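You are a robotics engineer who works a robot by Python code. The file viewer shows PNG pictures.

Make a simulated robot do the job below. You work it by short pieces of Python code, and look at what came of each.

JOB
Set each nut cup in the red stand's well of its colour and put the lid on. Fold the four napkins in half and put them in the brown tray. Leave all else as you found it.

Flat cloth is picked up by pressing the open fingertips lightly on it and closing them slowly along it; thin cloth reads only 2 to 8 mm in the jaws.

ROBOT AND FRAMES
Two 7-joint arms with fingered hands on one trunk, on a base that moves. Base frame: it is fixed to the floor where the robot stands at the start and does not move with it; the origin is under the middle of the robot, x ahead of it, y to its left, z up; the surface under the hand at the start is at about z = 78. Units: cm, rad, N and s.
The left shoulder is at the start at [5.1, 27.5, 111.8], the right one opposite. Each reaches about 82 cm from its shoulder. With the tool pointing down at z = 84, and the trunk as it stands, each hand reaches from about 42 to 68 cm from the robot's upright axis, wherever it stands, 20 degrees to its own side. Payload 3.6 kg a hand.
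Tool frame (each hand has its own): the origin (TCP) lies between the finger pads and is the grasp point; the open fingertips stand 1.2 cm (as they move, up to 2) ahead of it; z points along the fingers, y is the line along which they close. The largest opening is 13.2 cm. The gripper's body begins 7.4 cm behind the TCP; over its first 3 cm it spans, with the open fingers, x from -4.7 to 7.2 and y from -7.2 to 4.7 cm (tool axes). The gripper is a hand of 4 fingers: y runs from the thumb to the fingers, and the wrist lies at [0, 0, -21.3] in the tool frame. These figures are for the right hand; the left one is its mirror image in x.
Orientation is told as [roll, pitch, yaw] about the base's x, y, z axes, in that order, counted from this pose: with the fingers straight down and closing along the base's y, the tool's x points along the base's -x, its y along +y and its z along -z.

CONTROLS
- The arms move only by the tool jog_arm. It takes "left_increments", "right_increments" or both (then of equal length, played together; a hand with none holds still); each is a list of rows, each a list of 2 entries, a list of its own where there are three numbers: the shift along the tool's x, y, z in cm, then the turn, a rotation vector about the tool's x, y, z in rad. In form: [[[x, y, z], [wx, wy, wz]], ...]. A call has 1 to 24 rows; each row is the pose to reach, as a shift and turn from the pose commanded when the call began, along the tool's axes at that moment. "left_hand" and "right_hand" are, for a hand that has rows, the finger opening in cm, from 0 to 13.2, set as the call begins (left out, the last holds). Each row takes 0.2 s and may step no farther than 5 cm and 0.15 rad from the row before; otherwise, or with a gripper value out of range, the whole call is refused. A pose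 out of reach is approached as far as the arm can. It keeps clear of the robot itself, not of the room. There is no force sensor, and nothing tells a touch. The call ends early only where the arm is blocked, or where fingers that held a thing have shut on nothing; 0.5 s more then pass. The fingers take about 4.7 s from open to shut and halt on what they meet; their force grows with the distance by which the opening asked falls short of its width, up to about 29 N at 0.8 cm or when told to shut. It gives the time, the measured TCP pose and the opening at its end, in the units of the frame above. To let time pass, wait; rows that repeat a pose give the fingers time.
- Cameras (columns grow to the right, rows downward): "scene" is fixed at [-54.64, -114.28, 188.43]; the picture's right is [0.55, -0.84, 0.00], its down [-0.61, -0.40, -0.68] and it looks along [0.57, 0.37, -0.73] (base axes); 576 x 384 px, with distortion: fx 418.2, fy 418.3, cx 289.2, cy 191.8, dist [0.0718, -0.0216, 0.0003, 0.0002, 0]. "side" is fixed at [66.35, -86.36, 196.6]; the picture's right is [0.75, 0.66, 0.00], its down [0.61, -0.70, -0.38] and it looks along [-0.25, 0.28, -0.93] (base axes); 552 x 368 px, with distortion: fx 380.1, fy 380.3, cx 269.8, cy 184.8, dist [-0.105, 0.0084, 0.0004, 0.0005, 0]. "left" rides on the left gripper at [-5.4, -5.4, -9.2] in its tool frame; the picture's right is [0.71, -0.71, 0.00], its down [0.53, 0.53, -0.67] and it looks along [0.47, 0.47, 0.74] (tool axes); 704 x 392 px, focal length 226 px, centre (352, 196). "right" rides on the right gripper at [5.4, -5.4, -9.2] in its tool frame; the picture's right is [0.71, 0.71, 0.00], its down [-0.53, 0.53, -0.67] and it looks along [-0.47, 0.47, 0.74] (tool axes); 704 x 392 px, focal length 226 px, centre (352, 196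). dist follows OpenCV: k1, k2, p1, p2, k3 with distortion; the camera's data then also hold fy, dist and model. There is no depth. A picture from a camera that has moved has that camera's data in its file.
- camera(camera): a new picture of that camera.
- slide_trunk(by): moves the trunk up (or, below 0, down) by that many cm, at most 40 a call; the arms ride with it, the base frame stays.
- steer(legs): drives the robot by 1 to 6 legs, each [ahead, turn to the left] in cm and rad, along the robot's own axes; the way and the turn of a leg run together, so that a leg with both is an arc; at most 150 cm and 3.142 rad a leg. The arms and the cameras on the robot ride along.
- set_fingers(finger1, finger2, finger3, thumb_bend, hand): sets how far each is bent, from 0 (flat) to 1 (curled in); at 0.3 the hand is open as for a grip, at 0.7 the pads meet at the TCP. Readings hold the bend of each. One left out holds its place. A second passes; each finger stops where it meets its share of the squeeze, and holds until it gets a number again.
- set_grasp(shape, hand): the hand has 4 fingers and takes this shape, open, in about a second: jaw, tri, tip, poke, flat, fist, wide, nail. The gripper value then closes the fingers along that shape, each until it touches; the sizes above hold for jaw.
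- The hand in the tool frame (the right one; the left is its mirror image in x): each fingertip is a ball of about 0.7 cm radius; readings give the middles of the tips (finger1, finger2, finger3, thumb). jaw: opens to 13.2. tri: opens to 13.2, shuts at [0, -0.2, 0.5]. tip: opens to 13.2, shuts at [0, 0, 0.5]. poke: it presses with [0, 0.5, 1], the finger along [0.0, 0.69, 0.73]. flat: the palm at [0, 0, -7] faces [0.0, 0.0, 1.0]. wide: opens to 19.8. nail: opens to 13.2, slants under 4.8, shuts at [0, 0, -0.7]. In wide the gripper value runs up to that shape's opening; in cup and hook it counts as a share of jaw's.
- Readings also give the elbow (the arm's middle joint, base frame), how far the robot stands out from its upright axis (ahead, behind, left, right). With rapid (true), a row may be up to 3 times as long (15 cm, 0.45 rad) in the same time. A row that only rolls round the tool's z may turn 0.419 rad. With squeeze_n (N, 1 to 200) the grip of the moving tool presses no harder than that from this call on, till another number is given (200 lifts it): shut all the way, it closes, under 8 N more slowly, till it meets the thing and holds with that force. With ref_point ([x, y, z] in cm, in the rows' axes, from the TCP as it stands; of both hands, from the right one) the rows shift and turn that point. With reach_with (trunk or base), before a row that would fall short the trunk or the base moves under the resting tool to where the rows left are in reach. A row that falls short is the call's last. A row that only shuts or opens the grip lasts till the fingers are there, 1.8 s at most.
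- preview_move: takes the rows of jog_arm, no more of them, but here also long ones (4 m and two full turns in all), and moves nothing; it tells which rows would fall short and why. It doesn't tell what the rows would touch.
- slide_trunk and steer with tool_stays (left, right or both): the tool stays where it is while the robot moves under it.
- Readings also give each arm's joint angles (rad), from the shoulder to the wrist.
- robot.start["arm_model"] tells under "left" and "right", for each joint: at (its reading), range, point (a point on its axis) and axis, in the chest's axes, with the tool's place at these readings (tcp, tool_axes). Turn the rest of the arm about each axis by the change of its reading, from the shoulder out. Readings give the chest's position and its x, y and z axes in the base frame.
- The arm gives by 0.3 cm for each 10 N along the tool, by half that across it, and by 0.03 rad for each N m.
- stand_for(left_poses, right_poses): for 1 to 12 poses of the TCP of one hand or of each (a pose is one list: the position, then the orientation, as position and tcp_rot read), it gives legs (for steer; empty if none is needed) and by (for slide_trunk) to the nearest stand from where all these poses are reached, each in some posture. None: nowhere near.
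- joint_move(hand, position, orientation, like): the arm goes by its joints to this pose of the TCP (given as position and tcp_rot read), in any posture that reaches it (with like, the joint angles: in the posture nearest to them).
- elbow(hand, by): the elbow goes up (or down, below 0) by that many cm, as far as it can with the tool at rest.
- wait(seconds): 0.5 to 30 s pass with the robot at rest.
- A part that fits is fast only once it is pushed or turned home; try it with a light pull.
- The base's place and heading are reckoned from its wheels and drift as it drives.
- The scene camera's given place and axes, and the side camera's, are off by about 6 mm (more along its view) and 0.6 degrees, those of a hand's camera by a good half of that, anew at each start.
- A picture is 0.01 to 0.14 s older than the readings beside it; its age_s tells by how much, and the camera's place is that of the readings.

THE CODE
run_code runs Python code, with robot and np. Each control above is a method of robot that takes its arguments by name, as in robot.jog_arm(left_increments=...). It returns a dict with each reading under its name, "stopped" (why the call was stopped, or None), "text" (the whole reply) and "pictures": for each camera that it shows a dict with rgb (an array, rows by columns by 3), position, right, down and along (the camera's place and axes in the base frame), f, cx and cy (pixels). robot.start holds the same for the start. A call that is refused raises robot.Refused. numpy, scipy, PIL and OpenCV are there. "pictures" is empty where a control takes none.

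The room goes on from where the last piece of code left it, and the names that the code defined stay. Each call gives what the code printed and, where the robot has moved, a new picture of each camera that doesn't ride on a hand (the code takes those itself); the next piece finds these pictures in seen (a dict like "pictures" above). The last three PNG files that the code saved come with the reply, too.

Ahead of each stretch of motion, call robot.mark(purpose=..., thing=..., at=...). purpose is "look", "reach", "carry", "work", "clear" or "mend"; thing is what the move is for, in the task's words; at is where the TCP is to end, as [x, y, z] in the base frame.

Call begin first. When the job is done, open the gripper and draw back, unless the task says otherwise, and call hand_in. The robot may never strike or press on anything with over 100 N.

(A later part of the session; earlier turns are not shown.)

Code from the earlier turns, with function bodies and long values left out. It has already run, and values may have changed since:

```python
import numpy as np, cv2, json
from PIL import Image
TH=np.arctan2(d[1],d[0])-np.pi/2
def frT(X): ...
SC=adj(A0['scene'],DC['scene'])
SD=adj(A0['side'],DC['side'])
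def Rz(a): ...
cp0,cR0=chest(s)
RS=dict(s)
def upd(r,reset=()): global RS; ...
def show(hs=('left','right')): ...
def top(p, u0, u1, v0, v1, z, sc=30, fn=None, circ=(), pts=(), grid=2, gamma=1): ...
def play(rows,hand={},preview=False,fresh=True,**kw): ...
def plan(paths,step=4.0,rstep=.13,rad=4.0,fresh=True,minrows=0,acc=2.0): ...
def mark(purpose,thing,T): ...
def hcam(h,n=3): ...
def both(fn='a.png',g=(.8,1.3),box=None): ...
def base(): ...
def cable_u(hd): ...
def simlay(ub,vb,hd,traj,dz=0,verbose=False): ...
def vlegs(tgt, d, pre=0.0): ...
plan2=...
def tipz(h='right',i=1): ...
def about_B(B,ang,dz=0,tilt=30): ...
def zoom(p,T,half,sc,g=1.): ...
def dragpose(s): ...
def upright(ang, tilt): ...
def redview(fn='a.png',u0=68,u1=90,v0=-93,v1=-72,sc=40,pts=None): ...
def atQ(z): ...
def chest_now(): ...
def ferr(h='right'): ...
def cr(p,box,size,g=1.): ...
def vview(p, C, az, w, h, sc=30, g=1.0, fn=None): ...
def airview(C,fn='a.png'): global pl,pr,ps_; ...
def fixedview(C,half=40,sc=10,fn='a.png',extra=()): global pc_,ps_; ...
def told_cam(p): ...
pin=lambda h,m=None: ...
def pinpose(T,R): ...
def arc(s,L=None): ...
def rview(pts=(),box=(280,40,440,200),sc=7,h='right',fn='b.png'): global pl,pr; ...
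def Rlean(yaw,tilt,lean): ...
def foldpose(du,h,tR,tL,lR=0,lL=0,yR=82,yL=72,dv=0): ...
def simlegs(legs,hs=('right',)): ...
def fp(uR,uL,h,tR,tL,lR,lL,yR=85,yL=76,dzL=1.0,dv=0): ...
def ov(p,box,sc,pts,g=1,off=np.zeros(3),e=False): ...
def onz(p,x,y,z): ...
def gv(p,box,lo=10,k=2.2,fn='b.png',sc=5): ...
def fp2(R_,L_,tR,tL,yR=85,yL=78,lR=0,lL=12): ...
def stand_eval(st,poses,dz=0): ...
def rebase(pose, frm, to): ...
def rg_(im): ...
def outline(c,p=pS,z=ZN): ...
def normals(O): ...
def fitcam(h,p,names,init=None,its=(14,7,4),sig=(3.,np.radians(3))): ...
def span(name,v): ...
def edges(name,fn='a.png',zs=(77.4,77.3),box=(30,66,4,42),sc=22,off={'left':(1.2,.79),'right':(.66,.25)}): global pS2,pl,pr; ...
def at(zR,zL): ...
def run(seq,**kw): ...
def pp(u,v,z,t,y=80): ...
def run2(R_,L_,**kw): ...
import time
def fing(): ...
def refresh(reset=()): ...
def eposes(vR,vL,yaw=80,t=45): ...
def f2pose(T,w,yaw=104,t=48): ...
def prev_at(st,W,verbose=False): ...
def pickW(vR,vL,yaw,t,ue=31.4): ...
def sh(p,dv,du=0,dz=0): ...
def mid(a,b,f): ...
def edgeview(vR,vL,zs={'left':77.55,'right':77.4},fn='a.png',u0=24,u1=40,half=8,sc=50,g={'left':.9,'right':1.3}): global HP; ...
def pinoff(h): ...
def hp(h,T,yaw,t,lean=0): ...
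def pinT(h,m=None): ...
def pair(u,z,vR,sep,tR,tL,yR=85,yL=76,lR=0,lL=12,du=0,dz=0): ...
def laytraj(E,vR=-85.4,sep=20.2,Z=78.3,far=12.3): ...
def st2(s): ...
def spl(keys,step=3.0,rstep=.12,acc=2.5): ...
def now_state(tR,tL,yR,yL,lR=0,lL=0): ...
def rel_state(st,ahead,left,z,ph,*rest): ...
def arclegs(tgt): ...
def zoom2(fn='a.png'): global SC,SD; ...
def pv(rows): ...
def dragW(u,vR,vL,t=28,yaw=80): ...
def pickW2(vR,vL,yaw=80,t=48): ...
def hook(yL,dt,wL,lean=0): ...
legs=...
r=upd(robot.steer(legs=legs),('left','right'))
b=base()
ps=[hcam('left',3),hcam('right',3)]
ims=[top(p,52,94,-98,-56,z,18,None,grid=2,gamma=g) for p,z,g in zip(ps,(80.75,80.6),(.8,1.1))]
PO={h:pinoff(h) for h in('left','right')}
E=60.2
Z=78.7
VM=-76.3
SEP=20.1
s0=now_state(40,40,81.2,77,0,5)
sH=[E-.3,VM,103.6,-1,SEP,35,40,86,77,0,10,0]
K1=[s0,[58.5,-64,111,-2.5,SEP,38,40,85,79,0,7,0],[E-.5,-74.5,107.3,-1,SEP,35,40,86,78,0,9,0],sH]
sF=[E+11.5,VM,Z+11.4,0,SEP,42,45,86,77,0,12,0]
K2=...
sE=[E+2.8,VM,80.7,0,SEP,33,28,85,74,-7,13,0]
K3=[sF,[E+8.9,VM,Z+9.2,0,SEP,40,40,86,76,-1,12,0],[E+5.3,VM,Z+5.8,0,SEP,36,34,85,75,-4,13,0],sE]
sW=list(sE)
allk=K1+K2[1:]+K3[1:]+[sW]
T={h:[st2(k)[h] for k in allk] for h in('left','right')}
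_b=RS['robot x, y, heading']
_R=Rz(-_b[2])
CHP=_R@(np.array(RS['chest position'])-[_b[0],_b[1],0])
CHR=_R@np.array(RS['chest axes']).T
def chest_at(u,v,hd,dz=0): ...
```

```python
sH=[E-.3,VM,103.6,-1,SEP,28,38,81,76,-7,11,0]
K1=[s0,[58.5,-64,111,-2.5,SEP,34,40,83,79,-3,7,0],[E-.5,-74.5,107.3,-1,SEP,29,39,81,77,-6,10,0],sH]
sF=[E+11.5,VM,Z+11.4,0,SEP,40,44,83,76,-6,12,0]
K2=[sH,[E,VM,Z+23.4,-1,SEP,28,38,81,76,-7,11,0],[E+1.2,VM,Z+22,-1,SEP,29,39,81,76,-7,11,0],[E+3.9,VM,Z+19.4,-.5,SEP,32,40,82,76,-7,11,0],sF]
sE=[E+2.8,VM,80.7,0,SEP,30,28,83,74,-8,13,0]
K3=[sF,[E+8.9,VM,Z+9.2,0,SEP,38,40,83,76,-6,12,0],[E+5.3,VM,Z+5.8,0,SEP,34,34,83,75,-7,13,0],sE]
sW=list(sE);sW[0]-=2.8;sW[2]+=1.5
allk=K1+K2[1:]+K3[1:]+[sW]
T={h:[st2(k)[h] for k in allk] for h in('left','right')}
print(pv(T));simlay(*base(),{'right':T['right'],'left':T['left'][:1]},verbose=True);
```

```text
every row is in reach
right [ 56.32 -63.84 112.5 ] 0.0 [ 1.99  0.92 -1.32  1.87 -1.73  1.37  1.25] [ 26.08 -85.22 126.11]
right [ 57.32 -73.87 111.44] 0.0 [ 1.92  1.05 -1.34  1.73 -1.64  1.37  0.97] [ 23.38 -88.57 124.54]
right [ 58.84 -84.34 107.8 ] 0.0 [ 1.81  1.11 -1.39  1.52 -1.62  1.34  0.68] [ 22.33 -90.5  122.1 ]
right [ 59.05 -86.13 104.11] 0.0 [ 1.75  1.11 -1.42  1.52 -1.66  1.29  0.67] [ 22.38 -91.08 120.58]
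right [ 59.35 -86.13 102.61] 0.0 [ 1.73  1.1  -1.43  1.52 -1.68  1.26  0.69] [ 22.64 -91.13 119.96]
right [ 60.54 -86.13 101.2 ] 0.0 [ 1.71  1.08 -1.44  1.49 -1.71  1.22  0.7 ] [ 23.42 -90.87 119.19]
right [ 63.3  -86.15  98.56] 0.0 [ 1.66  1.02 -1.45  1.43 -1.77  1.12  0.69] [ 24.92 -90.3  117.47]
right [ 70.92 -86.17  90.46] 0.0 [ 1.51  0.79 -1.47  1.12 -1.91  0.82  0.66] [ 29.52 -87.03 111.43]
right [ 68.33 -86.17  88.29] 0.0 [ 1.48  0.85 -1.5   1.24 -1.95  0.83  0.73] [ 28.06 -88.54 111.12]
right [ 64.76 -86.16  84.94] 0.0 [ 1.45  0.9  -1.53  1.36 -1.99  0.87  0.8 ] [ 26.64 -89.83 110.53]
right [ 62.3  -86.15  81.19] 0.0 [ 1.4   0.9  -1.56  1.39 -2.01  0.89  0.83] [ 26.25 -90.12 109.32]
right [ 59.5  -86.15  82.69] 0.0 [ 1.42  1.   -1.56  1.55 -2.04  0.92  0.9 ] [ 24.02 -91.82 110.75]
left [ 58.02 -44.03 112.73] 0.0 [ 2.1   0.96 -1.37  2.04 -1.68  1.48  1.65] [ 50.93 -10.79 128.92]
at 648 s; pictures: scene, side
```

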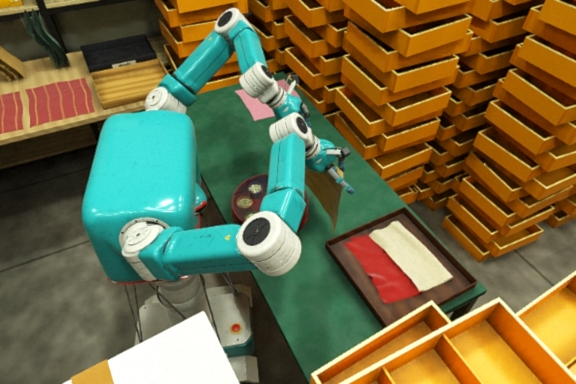

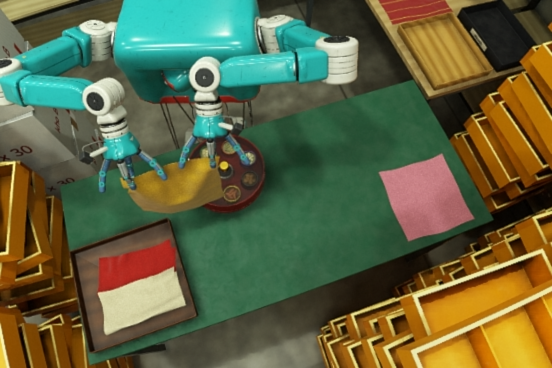

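```python
show()
print(base())
print(K1); print(K2); print(K3)
rows=spl(K1,step=2.6,acc=4)
print(pv(rows))
import inspect
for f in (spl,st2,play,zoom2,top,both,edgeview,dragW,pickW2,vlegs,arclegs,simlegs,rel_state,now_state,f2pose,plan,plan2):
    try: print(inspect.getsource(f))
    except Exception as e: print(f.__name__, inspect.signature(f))
```

```text
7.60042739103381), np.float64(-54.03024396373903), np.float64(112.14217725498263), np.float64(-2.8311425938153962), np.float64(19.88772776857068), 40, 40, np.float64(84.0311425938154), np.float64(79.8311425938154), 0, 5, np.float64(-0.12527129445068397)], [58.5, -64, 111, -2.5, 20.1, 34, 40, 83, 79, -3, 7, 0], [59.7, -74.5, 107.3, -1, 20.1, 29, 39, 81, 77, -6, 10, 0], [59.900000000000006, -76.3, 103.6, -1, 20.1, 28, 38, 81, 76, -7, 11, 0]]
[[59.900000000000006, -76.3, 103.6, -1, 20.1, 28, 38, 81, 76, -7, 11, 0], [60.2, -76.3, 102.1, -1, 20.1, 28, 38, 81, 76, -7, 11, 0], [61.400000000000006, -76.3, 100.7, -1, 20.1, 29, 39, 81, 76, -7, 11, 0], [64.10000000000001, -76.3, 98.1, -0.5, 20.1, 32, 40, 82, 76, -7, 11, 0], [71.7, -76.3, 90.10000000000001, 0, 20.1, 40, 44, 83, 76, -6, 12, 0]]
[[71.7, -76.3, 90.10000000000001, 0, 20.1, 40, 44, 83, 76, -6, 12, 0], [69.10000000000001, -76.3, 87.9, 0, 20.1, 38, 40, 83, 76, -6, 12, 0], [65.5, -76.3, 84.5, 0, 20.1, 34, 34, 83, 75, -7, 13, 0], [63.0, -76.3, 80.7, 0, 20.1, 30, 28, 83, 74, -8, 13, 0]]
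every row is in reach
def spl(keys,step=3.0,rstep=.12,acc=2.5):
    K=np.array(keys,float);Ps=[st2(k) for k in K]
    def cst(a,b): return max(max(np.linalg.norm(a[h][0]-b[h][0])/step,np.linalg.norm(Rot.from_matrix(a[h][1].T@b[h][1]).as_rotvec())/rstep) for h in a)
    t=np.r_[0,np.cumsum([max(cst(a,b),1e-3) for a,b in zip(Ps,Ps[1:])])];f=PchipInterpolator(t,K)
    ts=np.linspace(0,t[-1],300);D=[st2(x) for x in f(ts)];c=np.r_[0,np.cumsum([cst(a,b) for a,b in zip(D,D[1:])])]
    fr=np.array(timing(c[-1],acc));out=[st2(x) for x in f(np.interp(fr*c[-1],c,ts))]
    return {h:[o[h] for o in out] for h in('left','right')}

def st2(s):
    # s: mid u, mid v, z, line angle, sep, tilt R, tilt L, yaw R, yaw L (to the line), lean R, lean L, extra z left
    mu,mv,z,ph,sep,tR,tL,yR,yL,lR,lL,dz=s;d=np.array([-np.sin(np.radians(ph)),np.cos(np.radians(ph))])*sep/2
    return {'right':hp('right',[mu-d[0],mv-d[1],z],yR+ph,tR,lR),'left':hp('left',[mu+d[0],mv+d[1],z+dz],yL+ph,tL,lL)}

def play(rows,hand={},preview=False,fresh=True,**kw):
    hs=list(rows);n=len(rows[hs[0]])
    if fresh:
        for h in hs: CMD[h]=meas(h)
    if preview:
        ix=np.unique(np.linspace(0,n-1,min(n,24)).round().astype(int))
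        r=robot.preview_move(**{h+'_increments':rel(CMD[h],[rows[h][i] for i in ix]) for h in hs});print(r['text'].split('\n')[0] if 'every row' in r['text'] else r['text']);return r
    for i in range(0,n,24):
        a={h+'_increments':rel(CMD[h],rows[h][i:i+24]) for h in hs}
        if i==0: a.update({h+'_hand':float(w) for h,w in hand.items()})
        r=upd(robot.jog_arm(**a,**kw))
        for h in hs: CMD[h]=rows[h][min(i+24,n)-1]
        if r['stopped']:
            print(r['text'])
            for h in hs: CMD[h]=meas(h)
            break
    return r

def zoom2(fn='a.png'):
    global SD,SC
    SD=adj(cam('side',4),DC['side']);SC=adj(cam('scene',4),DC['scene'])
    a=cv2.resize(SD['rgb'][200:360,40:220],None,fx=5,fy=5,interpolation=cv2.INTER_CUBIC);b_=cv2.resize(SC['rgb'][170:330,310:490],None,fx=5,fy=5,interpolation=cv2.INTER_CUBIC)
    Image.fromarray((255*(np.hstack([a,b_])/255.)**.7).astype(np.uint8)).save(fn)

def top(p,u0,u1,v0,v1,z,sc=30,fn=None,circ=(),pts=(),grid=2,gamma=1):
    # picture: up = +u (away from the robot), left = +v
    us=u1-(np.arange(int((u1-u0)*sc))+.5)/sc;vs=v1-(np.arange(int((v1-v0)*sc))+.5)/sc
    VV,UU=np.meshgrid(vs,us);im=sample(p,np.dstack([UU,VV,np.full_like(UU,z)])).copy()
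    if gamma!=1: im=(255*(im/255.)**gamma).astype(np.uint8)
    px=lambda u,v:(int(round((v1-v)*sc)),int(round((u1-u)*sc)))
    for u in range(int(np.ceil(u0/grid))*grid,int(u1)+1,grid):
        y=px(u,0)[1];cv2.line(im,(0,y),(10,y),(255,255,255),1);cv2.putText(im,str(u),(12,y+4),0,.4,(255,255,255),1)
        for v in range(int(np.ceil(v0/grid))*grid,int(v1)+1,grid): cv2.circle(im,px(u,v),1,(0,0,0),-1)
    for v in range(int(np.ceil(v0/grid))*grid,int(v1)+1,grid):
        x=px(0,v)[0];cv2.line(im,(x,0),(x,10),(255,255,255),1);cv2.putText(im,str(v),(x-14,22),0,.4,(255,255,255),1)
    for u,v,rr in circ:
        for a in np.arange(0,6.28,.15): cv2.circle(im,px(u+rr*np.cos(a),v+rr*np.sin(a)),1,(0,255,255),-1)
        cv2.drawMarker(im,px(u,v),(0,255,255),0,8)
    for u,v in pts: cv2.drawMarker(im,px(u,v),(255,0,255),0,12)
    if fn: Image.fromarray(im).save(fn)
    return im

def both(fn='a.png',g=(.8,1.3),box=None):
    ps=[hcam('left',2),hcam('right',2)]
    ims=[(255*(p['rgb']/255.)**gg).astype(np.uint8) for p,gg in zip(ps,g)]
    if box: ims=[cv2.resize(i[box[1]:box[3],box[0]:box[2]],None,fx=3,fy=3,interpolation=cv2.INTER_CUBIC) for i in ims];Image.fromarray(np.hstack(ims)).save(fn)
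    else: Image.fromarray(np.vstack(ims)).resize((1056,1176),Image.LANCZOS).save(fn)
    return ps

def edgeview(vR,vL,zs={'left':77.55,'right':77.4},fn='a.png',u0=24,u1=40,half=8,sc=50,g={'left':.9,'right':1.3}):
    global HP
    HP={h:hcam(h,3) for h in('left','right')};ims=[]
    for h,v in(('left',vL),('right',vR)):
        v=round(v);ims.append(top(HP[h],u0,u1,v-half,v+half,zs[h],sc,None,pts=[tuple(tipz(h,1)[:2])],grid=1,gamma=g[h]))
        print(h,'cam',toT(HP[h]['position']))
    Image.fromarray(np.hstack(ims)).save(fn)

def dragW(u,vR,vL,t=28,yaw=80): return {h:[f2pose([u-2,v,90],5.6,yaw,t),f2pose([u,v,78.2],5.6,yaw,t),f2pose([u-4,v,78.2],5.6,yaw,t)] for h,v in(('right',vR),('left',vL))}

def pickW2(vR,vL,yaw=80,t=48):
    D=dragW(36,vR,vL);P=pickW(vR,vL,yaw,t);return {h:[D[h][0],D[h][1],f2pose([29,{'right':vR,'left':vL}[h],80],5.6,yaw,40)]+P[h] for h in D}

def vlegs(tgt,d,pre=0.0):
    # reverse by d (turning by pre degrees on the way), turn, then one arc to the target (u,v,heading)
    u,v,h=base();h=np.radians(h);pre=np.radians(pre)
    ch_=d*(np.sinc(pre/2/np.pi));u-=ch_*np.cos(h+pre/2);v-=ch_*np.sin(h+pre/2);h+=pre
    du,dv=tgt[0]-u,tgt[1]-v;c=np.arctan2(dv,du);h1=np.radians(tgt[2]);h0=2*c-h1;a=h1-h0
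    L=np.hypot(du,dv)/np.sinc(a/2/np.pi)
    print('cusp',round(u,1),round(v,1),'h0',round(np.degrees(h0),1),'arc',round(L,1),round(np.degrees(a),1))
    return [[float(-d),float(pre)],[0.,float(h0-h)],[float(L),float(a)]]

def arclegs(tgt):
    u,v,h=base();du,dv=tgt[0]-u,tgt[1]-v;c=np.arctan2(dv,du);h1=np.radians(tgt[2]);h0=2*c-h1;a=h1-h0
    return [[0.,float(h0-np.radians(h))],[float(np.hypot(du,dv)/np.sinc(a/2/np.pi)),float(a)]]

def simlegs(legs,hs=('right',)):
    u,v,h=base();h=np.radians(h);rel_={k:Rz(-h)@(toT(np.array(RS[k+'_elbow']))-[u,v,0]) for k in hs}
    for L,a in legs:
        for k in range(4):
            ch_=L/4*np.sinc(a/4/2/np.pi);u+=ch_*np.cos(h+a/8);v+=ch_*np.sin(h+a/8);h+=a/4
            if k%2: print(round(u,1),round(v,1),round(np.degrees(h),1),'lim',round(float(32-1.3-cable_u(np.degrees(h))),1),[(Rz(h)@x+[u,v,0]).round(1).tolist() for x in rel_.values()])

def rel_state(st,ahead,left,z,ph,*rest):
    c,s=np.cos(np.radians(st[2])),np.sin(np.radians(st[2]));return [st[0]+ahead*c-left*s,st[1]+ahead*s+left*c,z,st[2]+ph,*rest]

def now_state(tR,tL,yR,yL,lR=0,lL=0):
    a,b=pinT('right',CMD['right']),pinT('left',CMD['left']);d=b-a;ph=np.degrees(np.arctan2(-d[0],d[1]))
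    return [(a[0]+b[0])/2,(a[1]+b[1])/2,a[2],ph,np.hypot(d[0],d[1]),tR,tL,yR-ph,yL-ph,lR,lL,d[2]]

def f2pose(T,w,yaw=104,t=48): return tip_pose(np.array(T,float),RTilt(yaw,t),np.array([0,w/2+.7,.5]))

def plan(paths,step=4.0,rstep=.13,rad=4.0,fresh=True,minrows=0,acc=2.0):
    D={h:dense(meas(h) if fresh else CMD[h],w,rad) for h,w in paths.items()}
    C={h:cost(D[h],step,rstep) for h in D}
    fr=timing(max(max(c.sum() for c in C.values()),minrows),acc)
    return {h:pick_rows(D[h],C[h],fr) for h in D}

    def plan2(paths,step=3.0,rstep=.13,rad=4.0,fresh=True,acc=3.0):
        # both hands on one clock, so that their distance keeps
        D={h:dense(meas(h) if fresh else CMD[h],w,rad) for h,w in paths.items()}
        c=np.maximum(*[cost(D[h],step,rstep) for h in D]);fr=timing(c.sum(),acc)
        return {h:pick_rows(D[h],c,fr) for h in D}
at 648 s; pictures: scene, side
```

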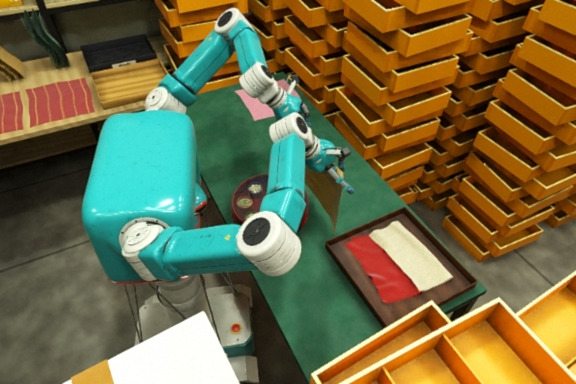

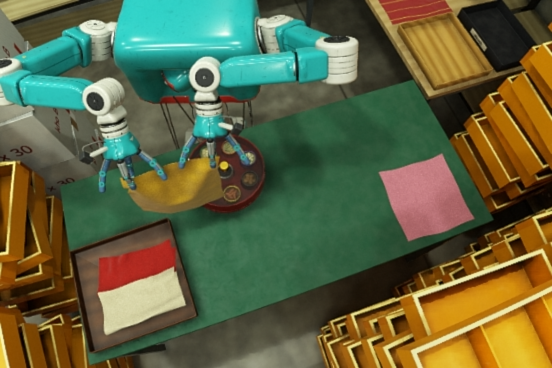

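```python
mark('carry','yellow napkin',[59.9,-76.3,103.6])
r=play(rows,fresh=False); print(r['stopped']); show(); zoom2()
both('b.png')
```

```text
None
t 650.7 base [ 11.   -38.04] -20.0 chest [-8.88, -39.34, 108.98] [0.6443, -0.7628, -0.0542]
left [ 60.05 -66.09 104.31] [-38.67   8.71  68.19] w 0.0 elbow [ 49.77 -29.83 122.21] q [2.005, 0.309, -1.457, 1.293, -1.826, 1.236, 1.524]
right [ 59.04 -86.19 104.09] [-28.48   6.19  76.5 ] w 0.0 elbow [ 22.19 -91.11 120.51] q [1.751, 1.117, -1.407, 1.52, -1.665, 1.297, 0.679]
at 651 s; pictures: scene, side, a.png, b.png
```

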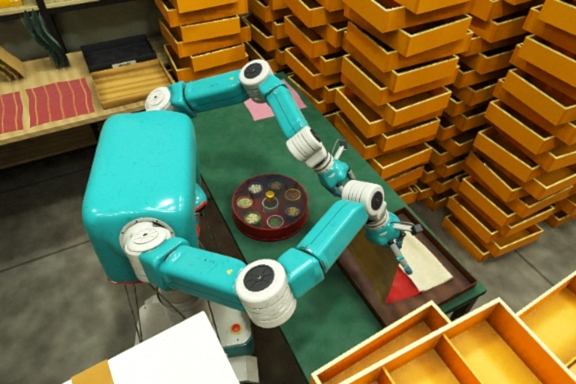

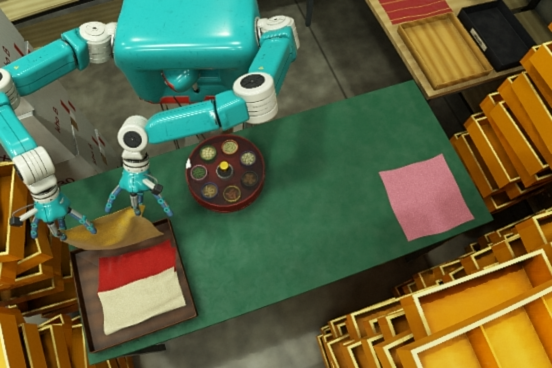

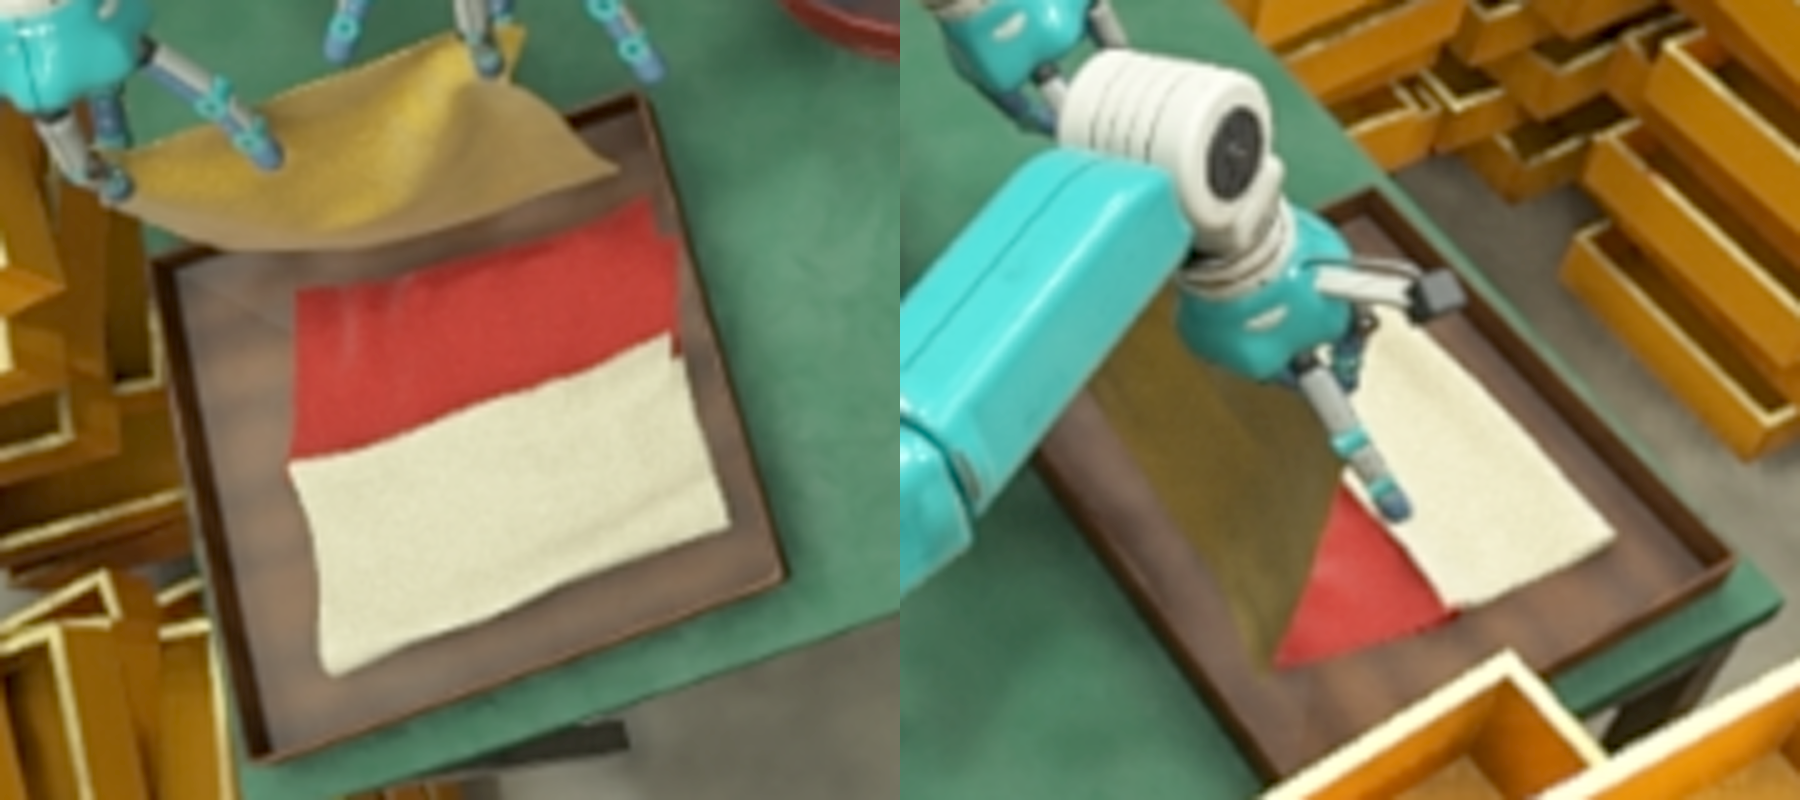

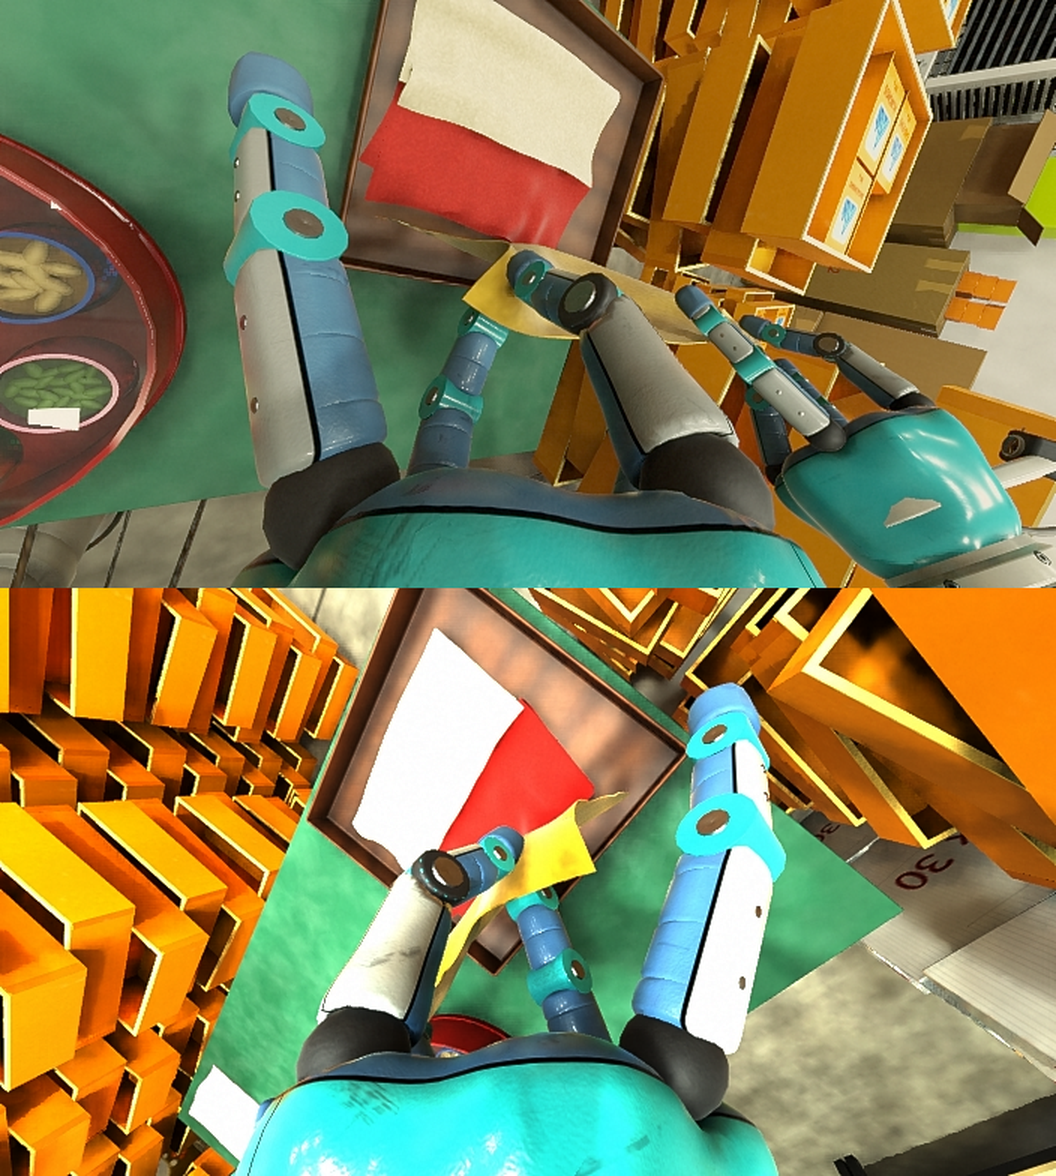

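```python
pl,pr=hcam('left',2),hcam('right',2)
for z in (78,79.5,81):
    print(z,'L hand',onz(pl,266.7,146.7,z),'R hand',onz(pr,416.7,136.7,z),'side L',onz(SD,163.4,234.4,z),'scene R',onz(SC,383.6,306.6,z),'side mid',onz(SD,40+380/5,200+245/5,z))
```

```text
78 L hand [ 60.29 -68.26  78.  ] R hand [ 57.44 -89.77  78.  ] side L [ 60.98 -63.94  78.  ] scene R [ 61.4  -86.46  78.  ] side mid [ 60.71 -79.77  78.  ]
79.5 L hand [ 60.33 -67.89  79.5 ] R hand [ 57.48 -89.8   79.5 ] side L [ 61.48 -63.66  79.5 ] scene R [ 60.7 -87.   79.5] side mid [ 61.22 -79.29  79.5 ]
81 L hand [ 60.37 -67.52  81.  ] R hand [ 57.52 -89.84  81.  ] side L [ 61.98 -63.37  81.  ] scene R [ 60.01 -87.53  81.  ] side mid [ 61.72 -78.8   81.  ]
at 651 s; pictures: none, as the robot has not moved
```

```python
K2=[K1[-1],[60.9,VM,102.0,2,20.1,28,38,79,74,-7,11,0],[61.9,VM,100.5,2,20.1,29,39,79,74,-7,11,0],[64.5,VM,97.9,1,20.1,32,40,81,75,-7,11,0],[71.9,VM,90.0,0,20.1,40,44,83,76,-6,12,0]]
rows=spl(K2,step=1.7); print(pv(rows))
mark('work','yellow napkin',[71.9,VM,90.0])
r=play(rows,fresh=False); print(r['stopped']); show(); zoom2()
ps=both('b.png')
Image.fromarray(np.hstack([top(ps[0],54,78,-80,-58,78.7,35,None,grid=2,gamma=.9),top(ps[1],54,78,-96,-74,78.7,35,None,grid=2,gamma=1.4)])).save('c.png')
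```

```text
every row is in reach
None
t 654.2 base [ 11.   -38.04] -20.0 chest [-8.86, -39.35, 108.98] [0.6444, -0.7627, -0.0544]
left [ 71.73 -66.06  90.74] [-44.81   8.54  67.56] w 0.0 elbow [ 51.35 -30.98 112.3 ] q [1.73, 0.201, -1.618, 0.969, -2.073, 0.904, 1.443]
right [ 71.11 -86.2   90.32] [-40.11   4.58  79.08] w 0.0 elbow [ 29.59 -86.93 111.1 ] q [1.501, 0.784, -1.449, 1.105, -1.927, 0.84, 0.644]
at 654 s; pictures: scene, side, a.png, b.png, c.png
```

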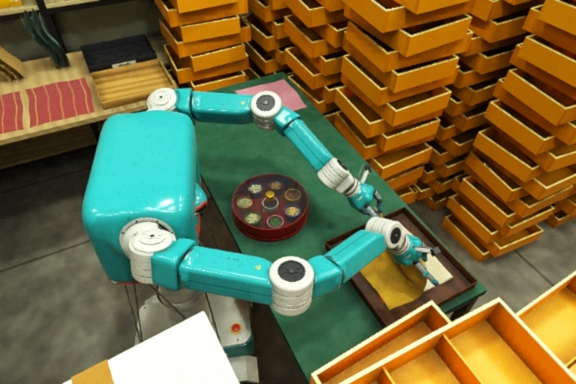

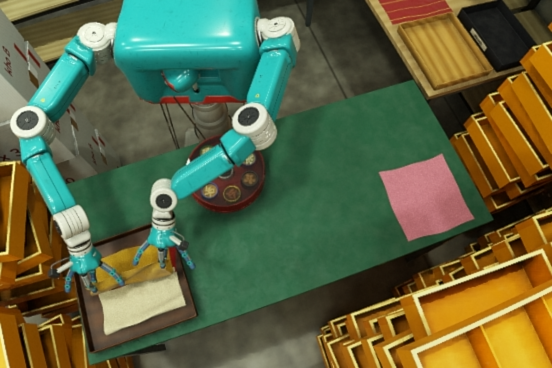

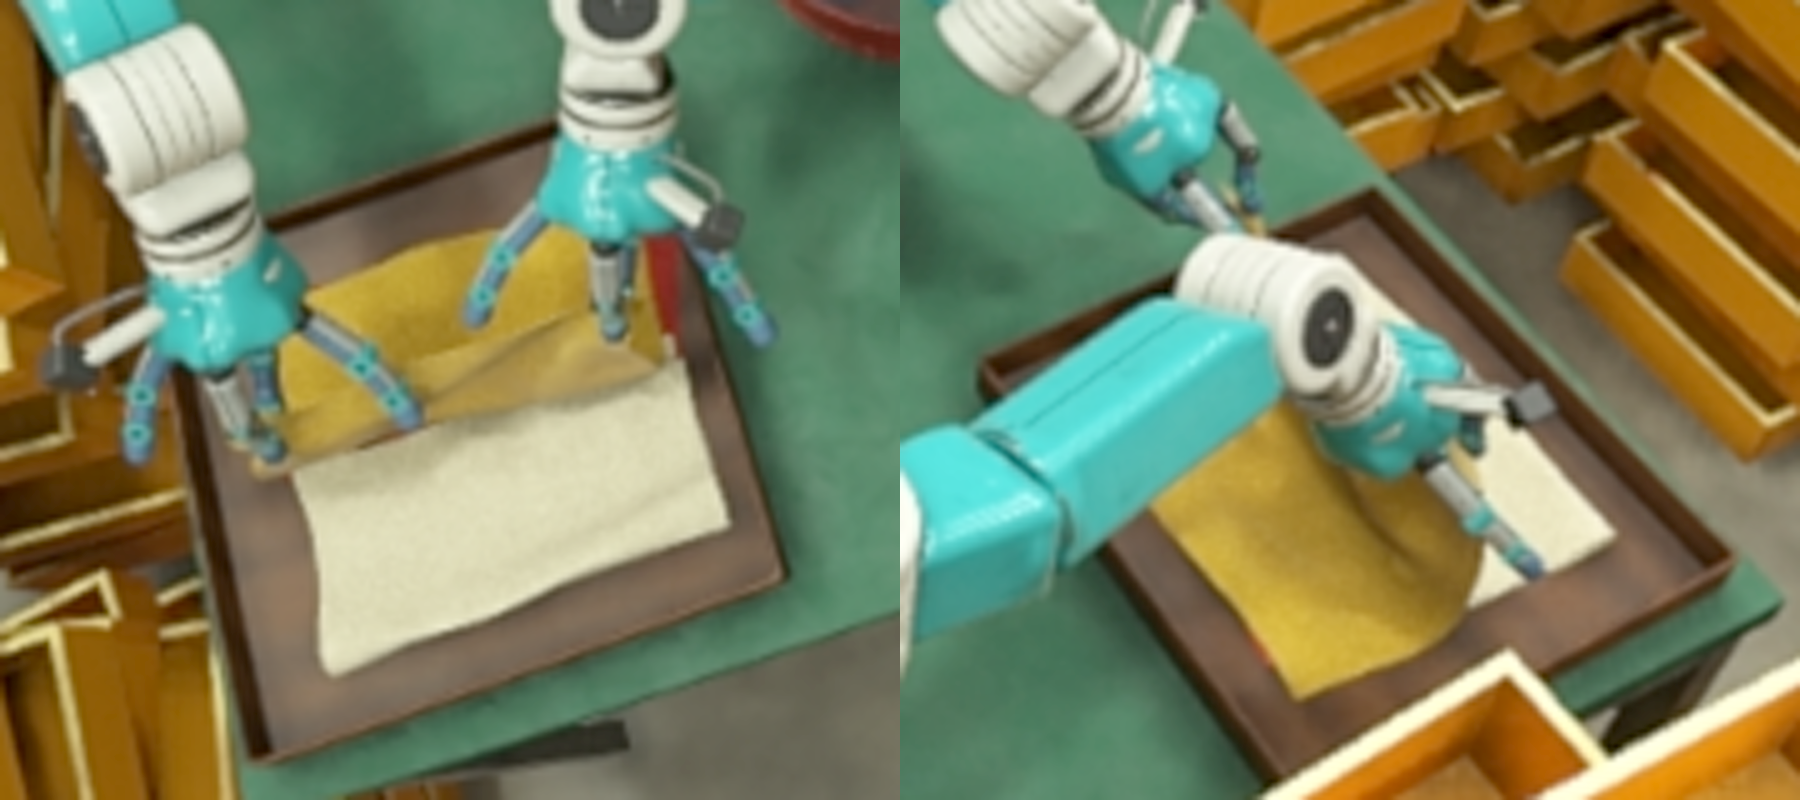

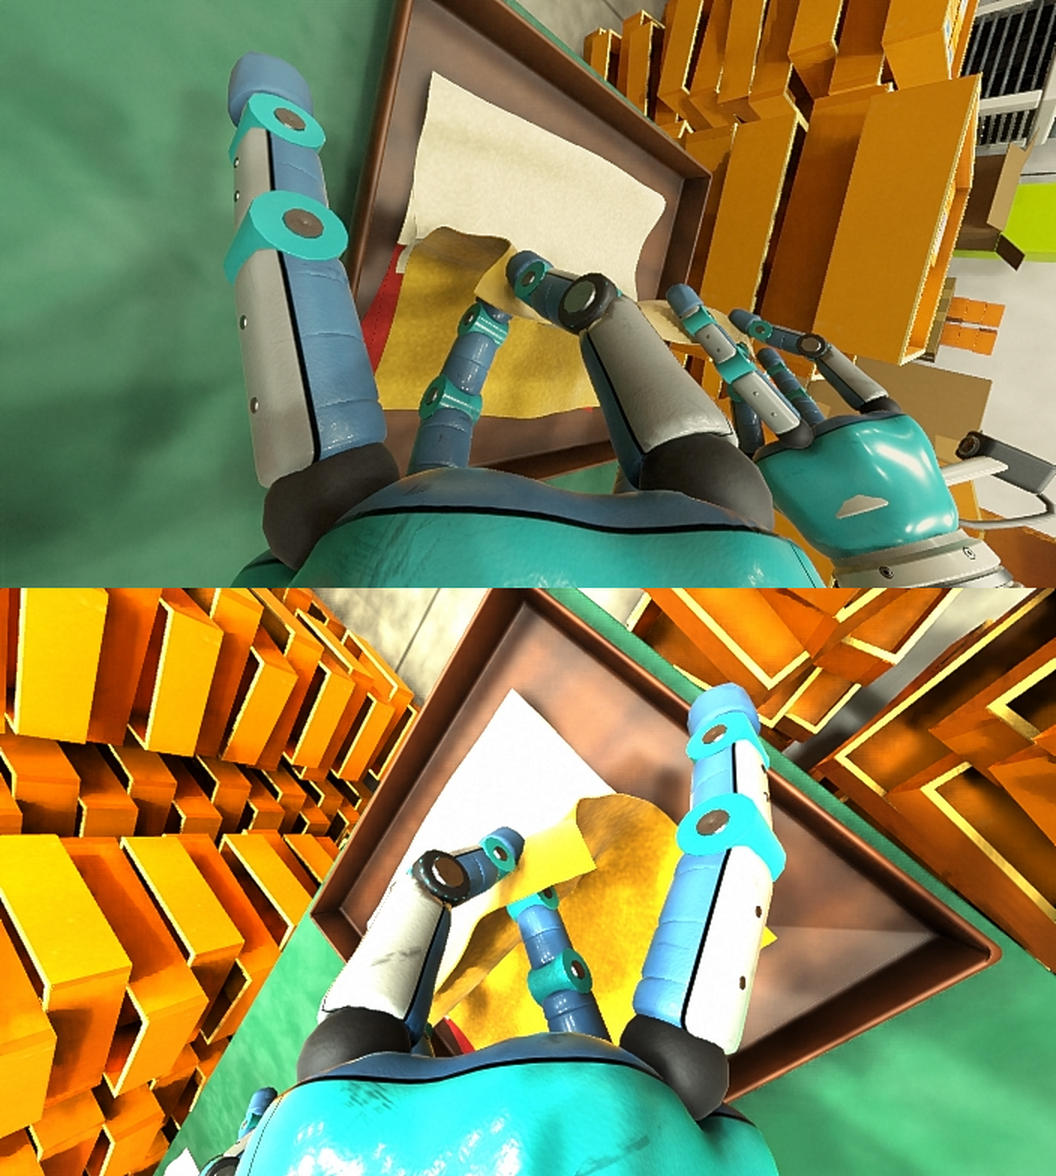

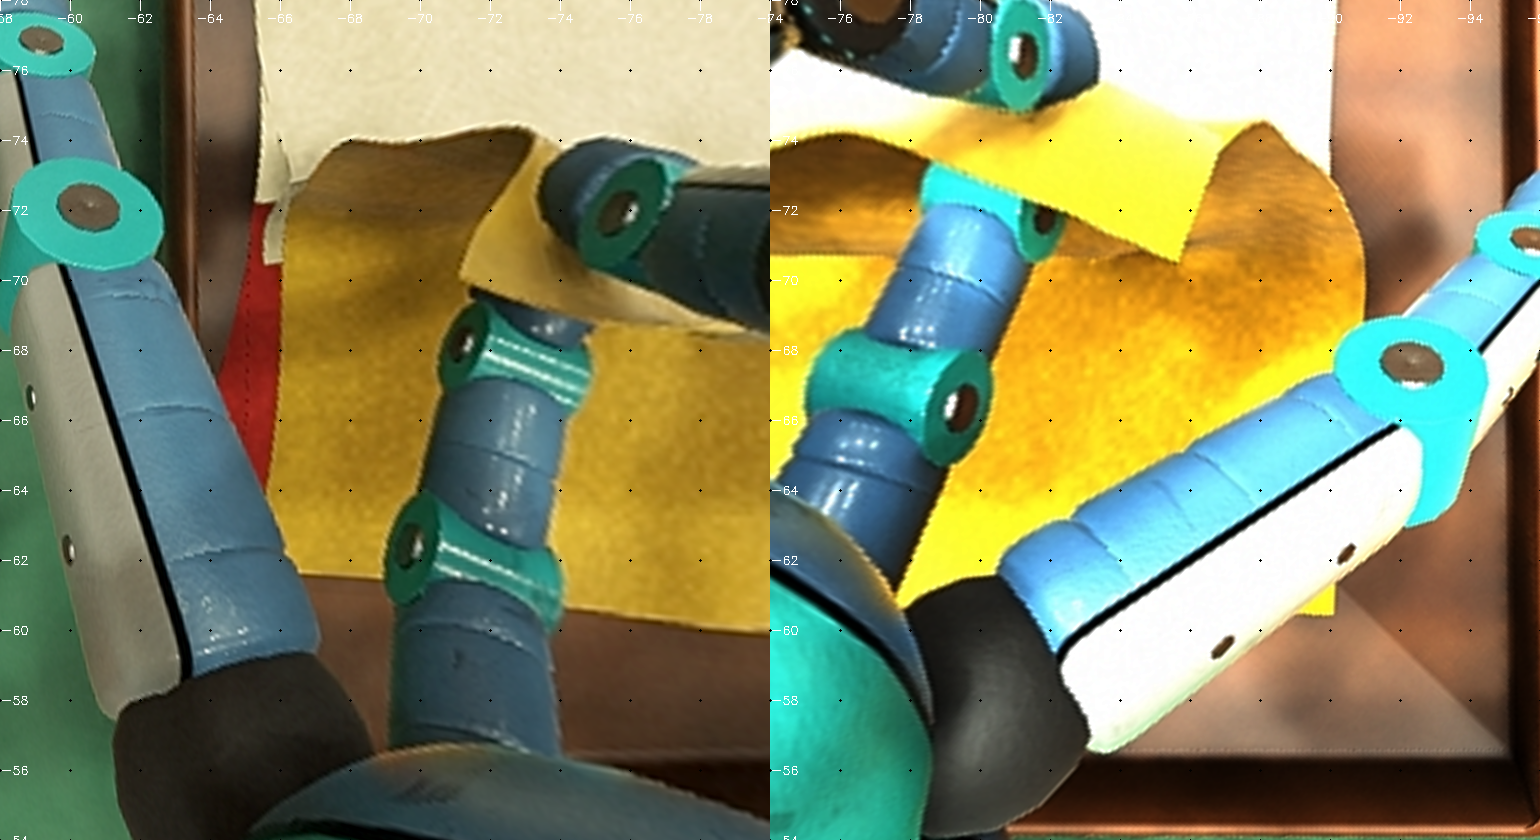

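```python
K3=[K2[-1],[69.3,-76.5,87.9,-1,20.1,38,40,84,77,-6,12,0],[65.9,-76.8,84.6,-3,20.2,34,34,85,77,-7,13,0],[63.6,-77.0,80.9,-4.2,20.3,30,28,86,77,-8,13,0]]
rows=spl(K3,step=1.6); print(pv(rows))
mark('work','yellow napkin',[63.6,-77,80.9])
r=play(rows,fresh=False); print(r['stopped']); show(); zoom2()
for h in('left','right'): print(h,[tipz(h,i).round(1) for i in range(4)])
ps=both('b.png')
Image.fromarray(np.hstack([top(ps[0],54,78,-80,-58,79.2,35,None,grid=2,gamma=.9),top(ps[1],54,78,-96,-74,79.0,35,None,grid=2,gamma=1.4)])).save('c.png')
```

```text
every row is in reach
None
t 656.9 base [ 11.   -38.04] -20.0 chest [-8.84, -39.33, 108.96] [0.6444, -0.7627, -0.0545]
left [ 64.38 -66.72  81.6 ] [-28.42  11.17  66.64] w 0.0 elbow [ 50.42 -31.99 107.61] q [1.6, 0.115, -1.564, 0.932, -1.888, 0.923, 1.297]
right [ 62.08 -86.87  81.39] [-30.19   6.88  77.87] w 0.0 elbow [ 25.83 -90.4  109.39] q [1.401, 0.918, -1.548, 1.396, -2.011, 0.901, 0.833]
left [array([ 67.6, -59.4,  80. ]), array([ 64. , -66.7,  80.7]), array([ 61.6, -73.6,  82.8]), array([ 64.6, -66.9,  81.1])]
right [array([ 60.7, -94.2,  81.9]), array([ 62.4, -87.1,  80.7]), array([ 63.9, -79.7,  80.1]), array([ 63.1, -87.1,  81.1])]
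at 657 s; pictures: scene, side, a.png, b.png, c.png
```

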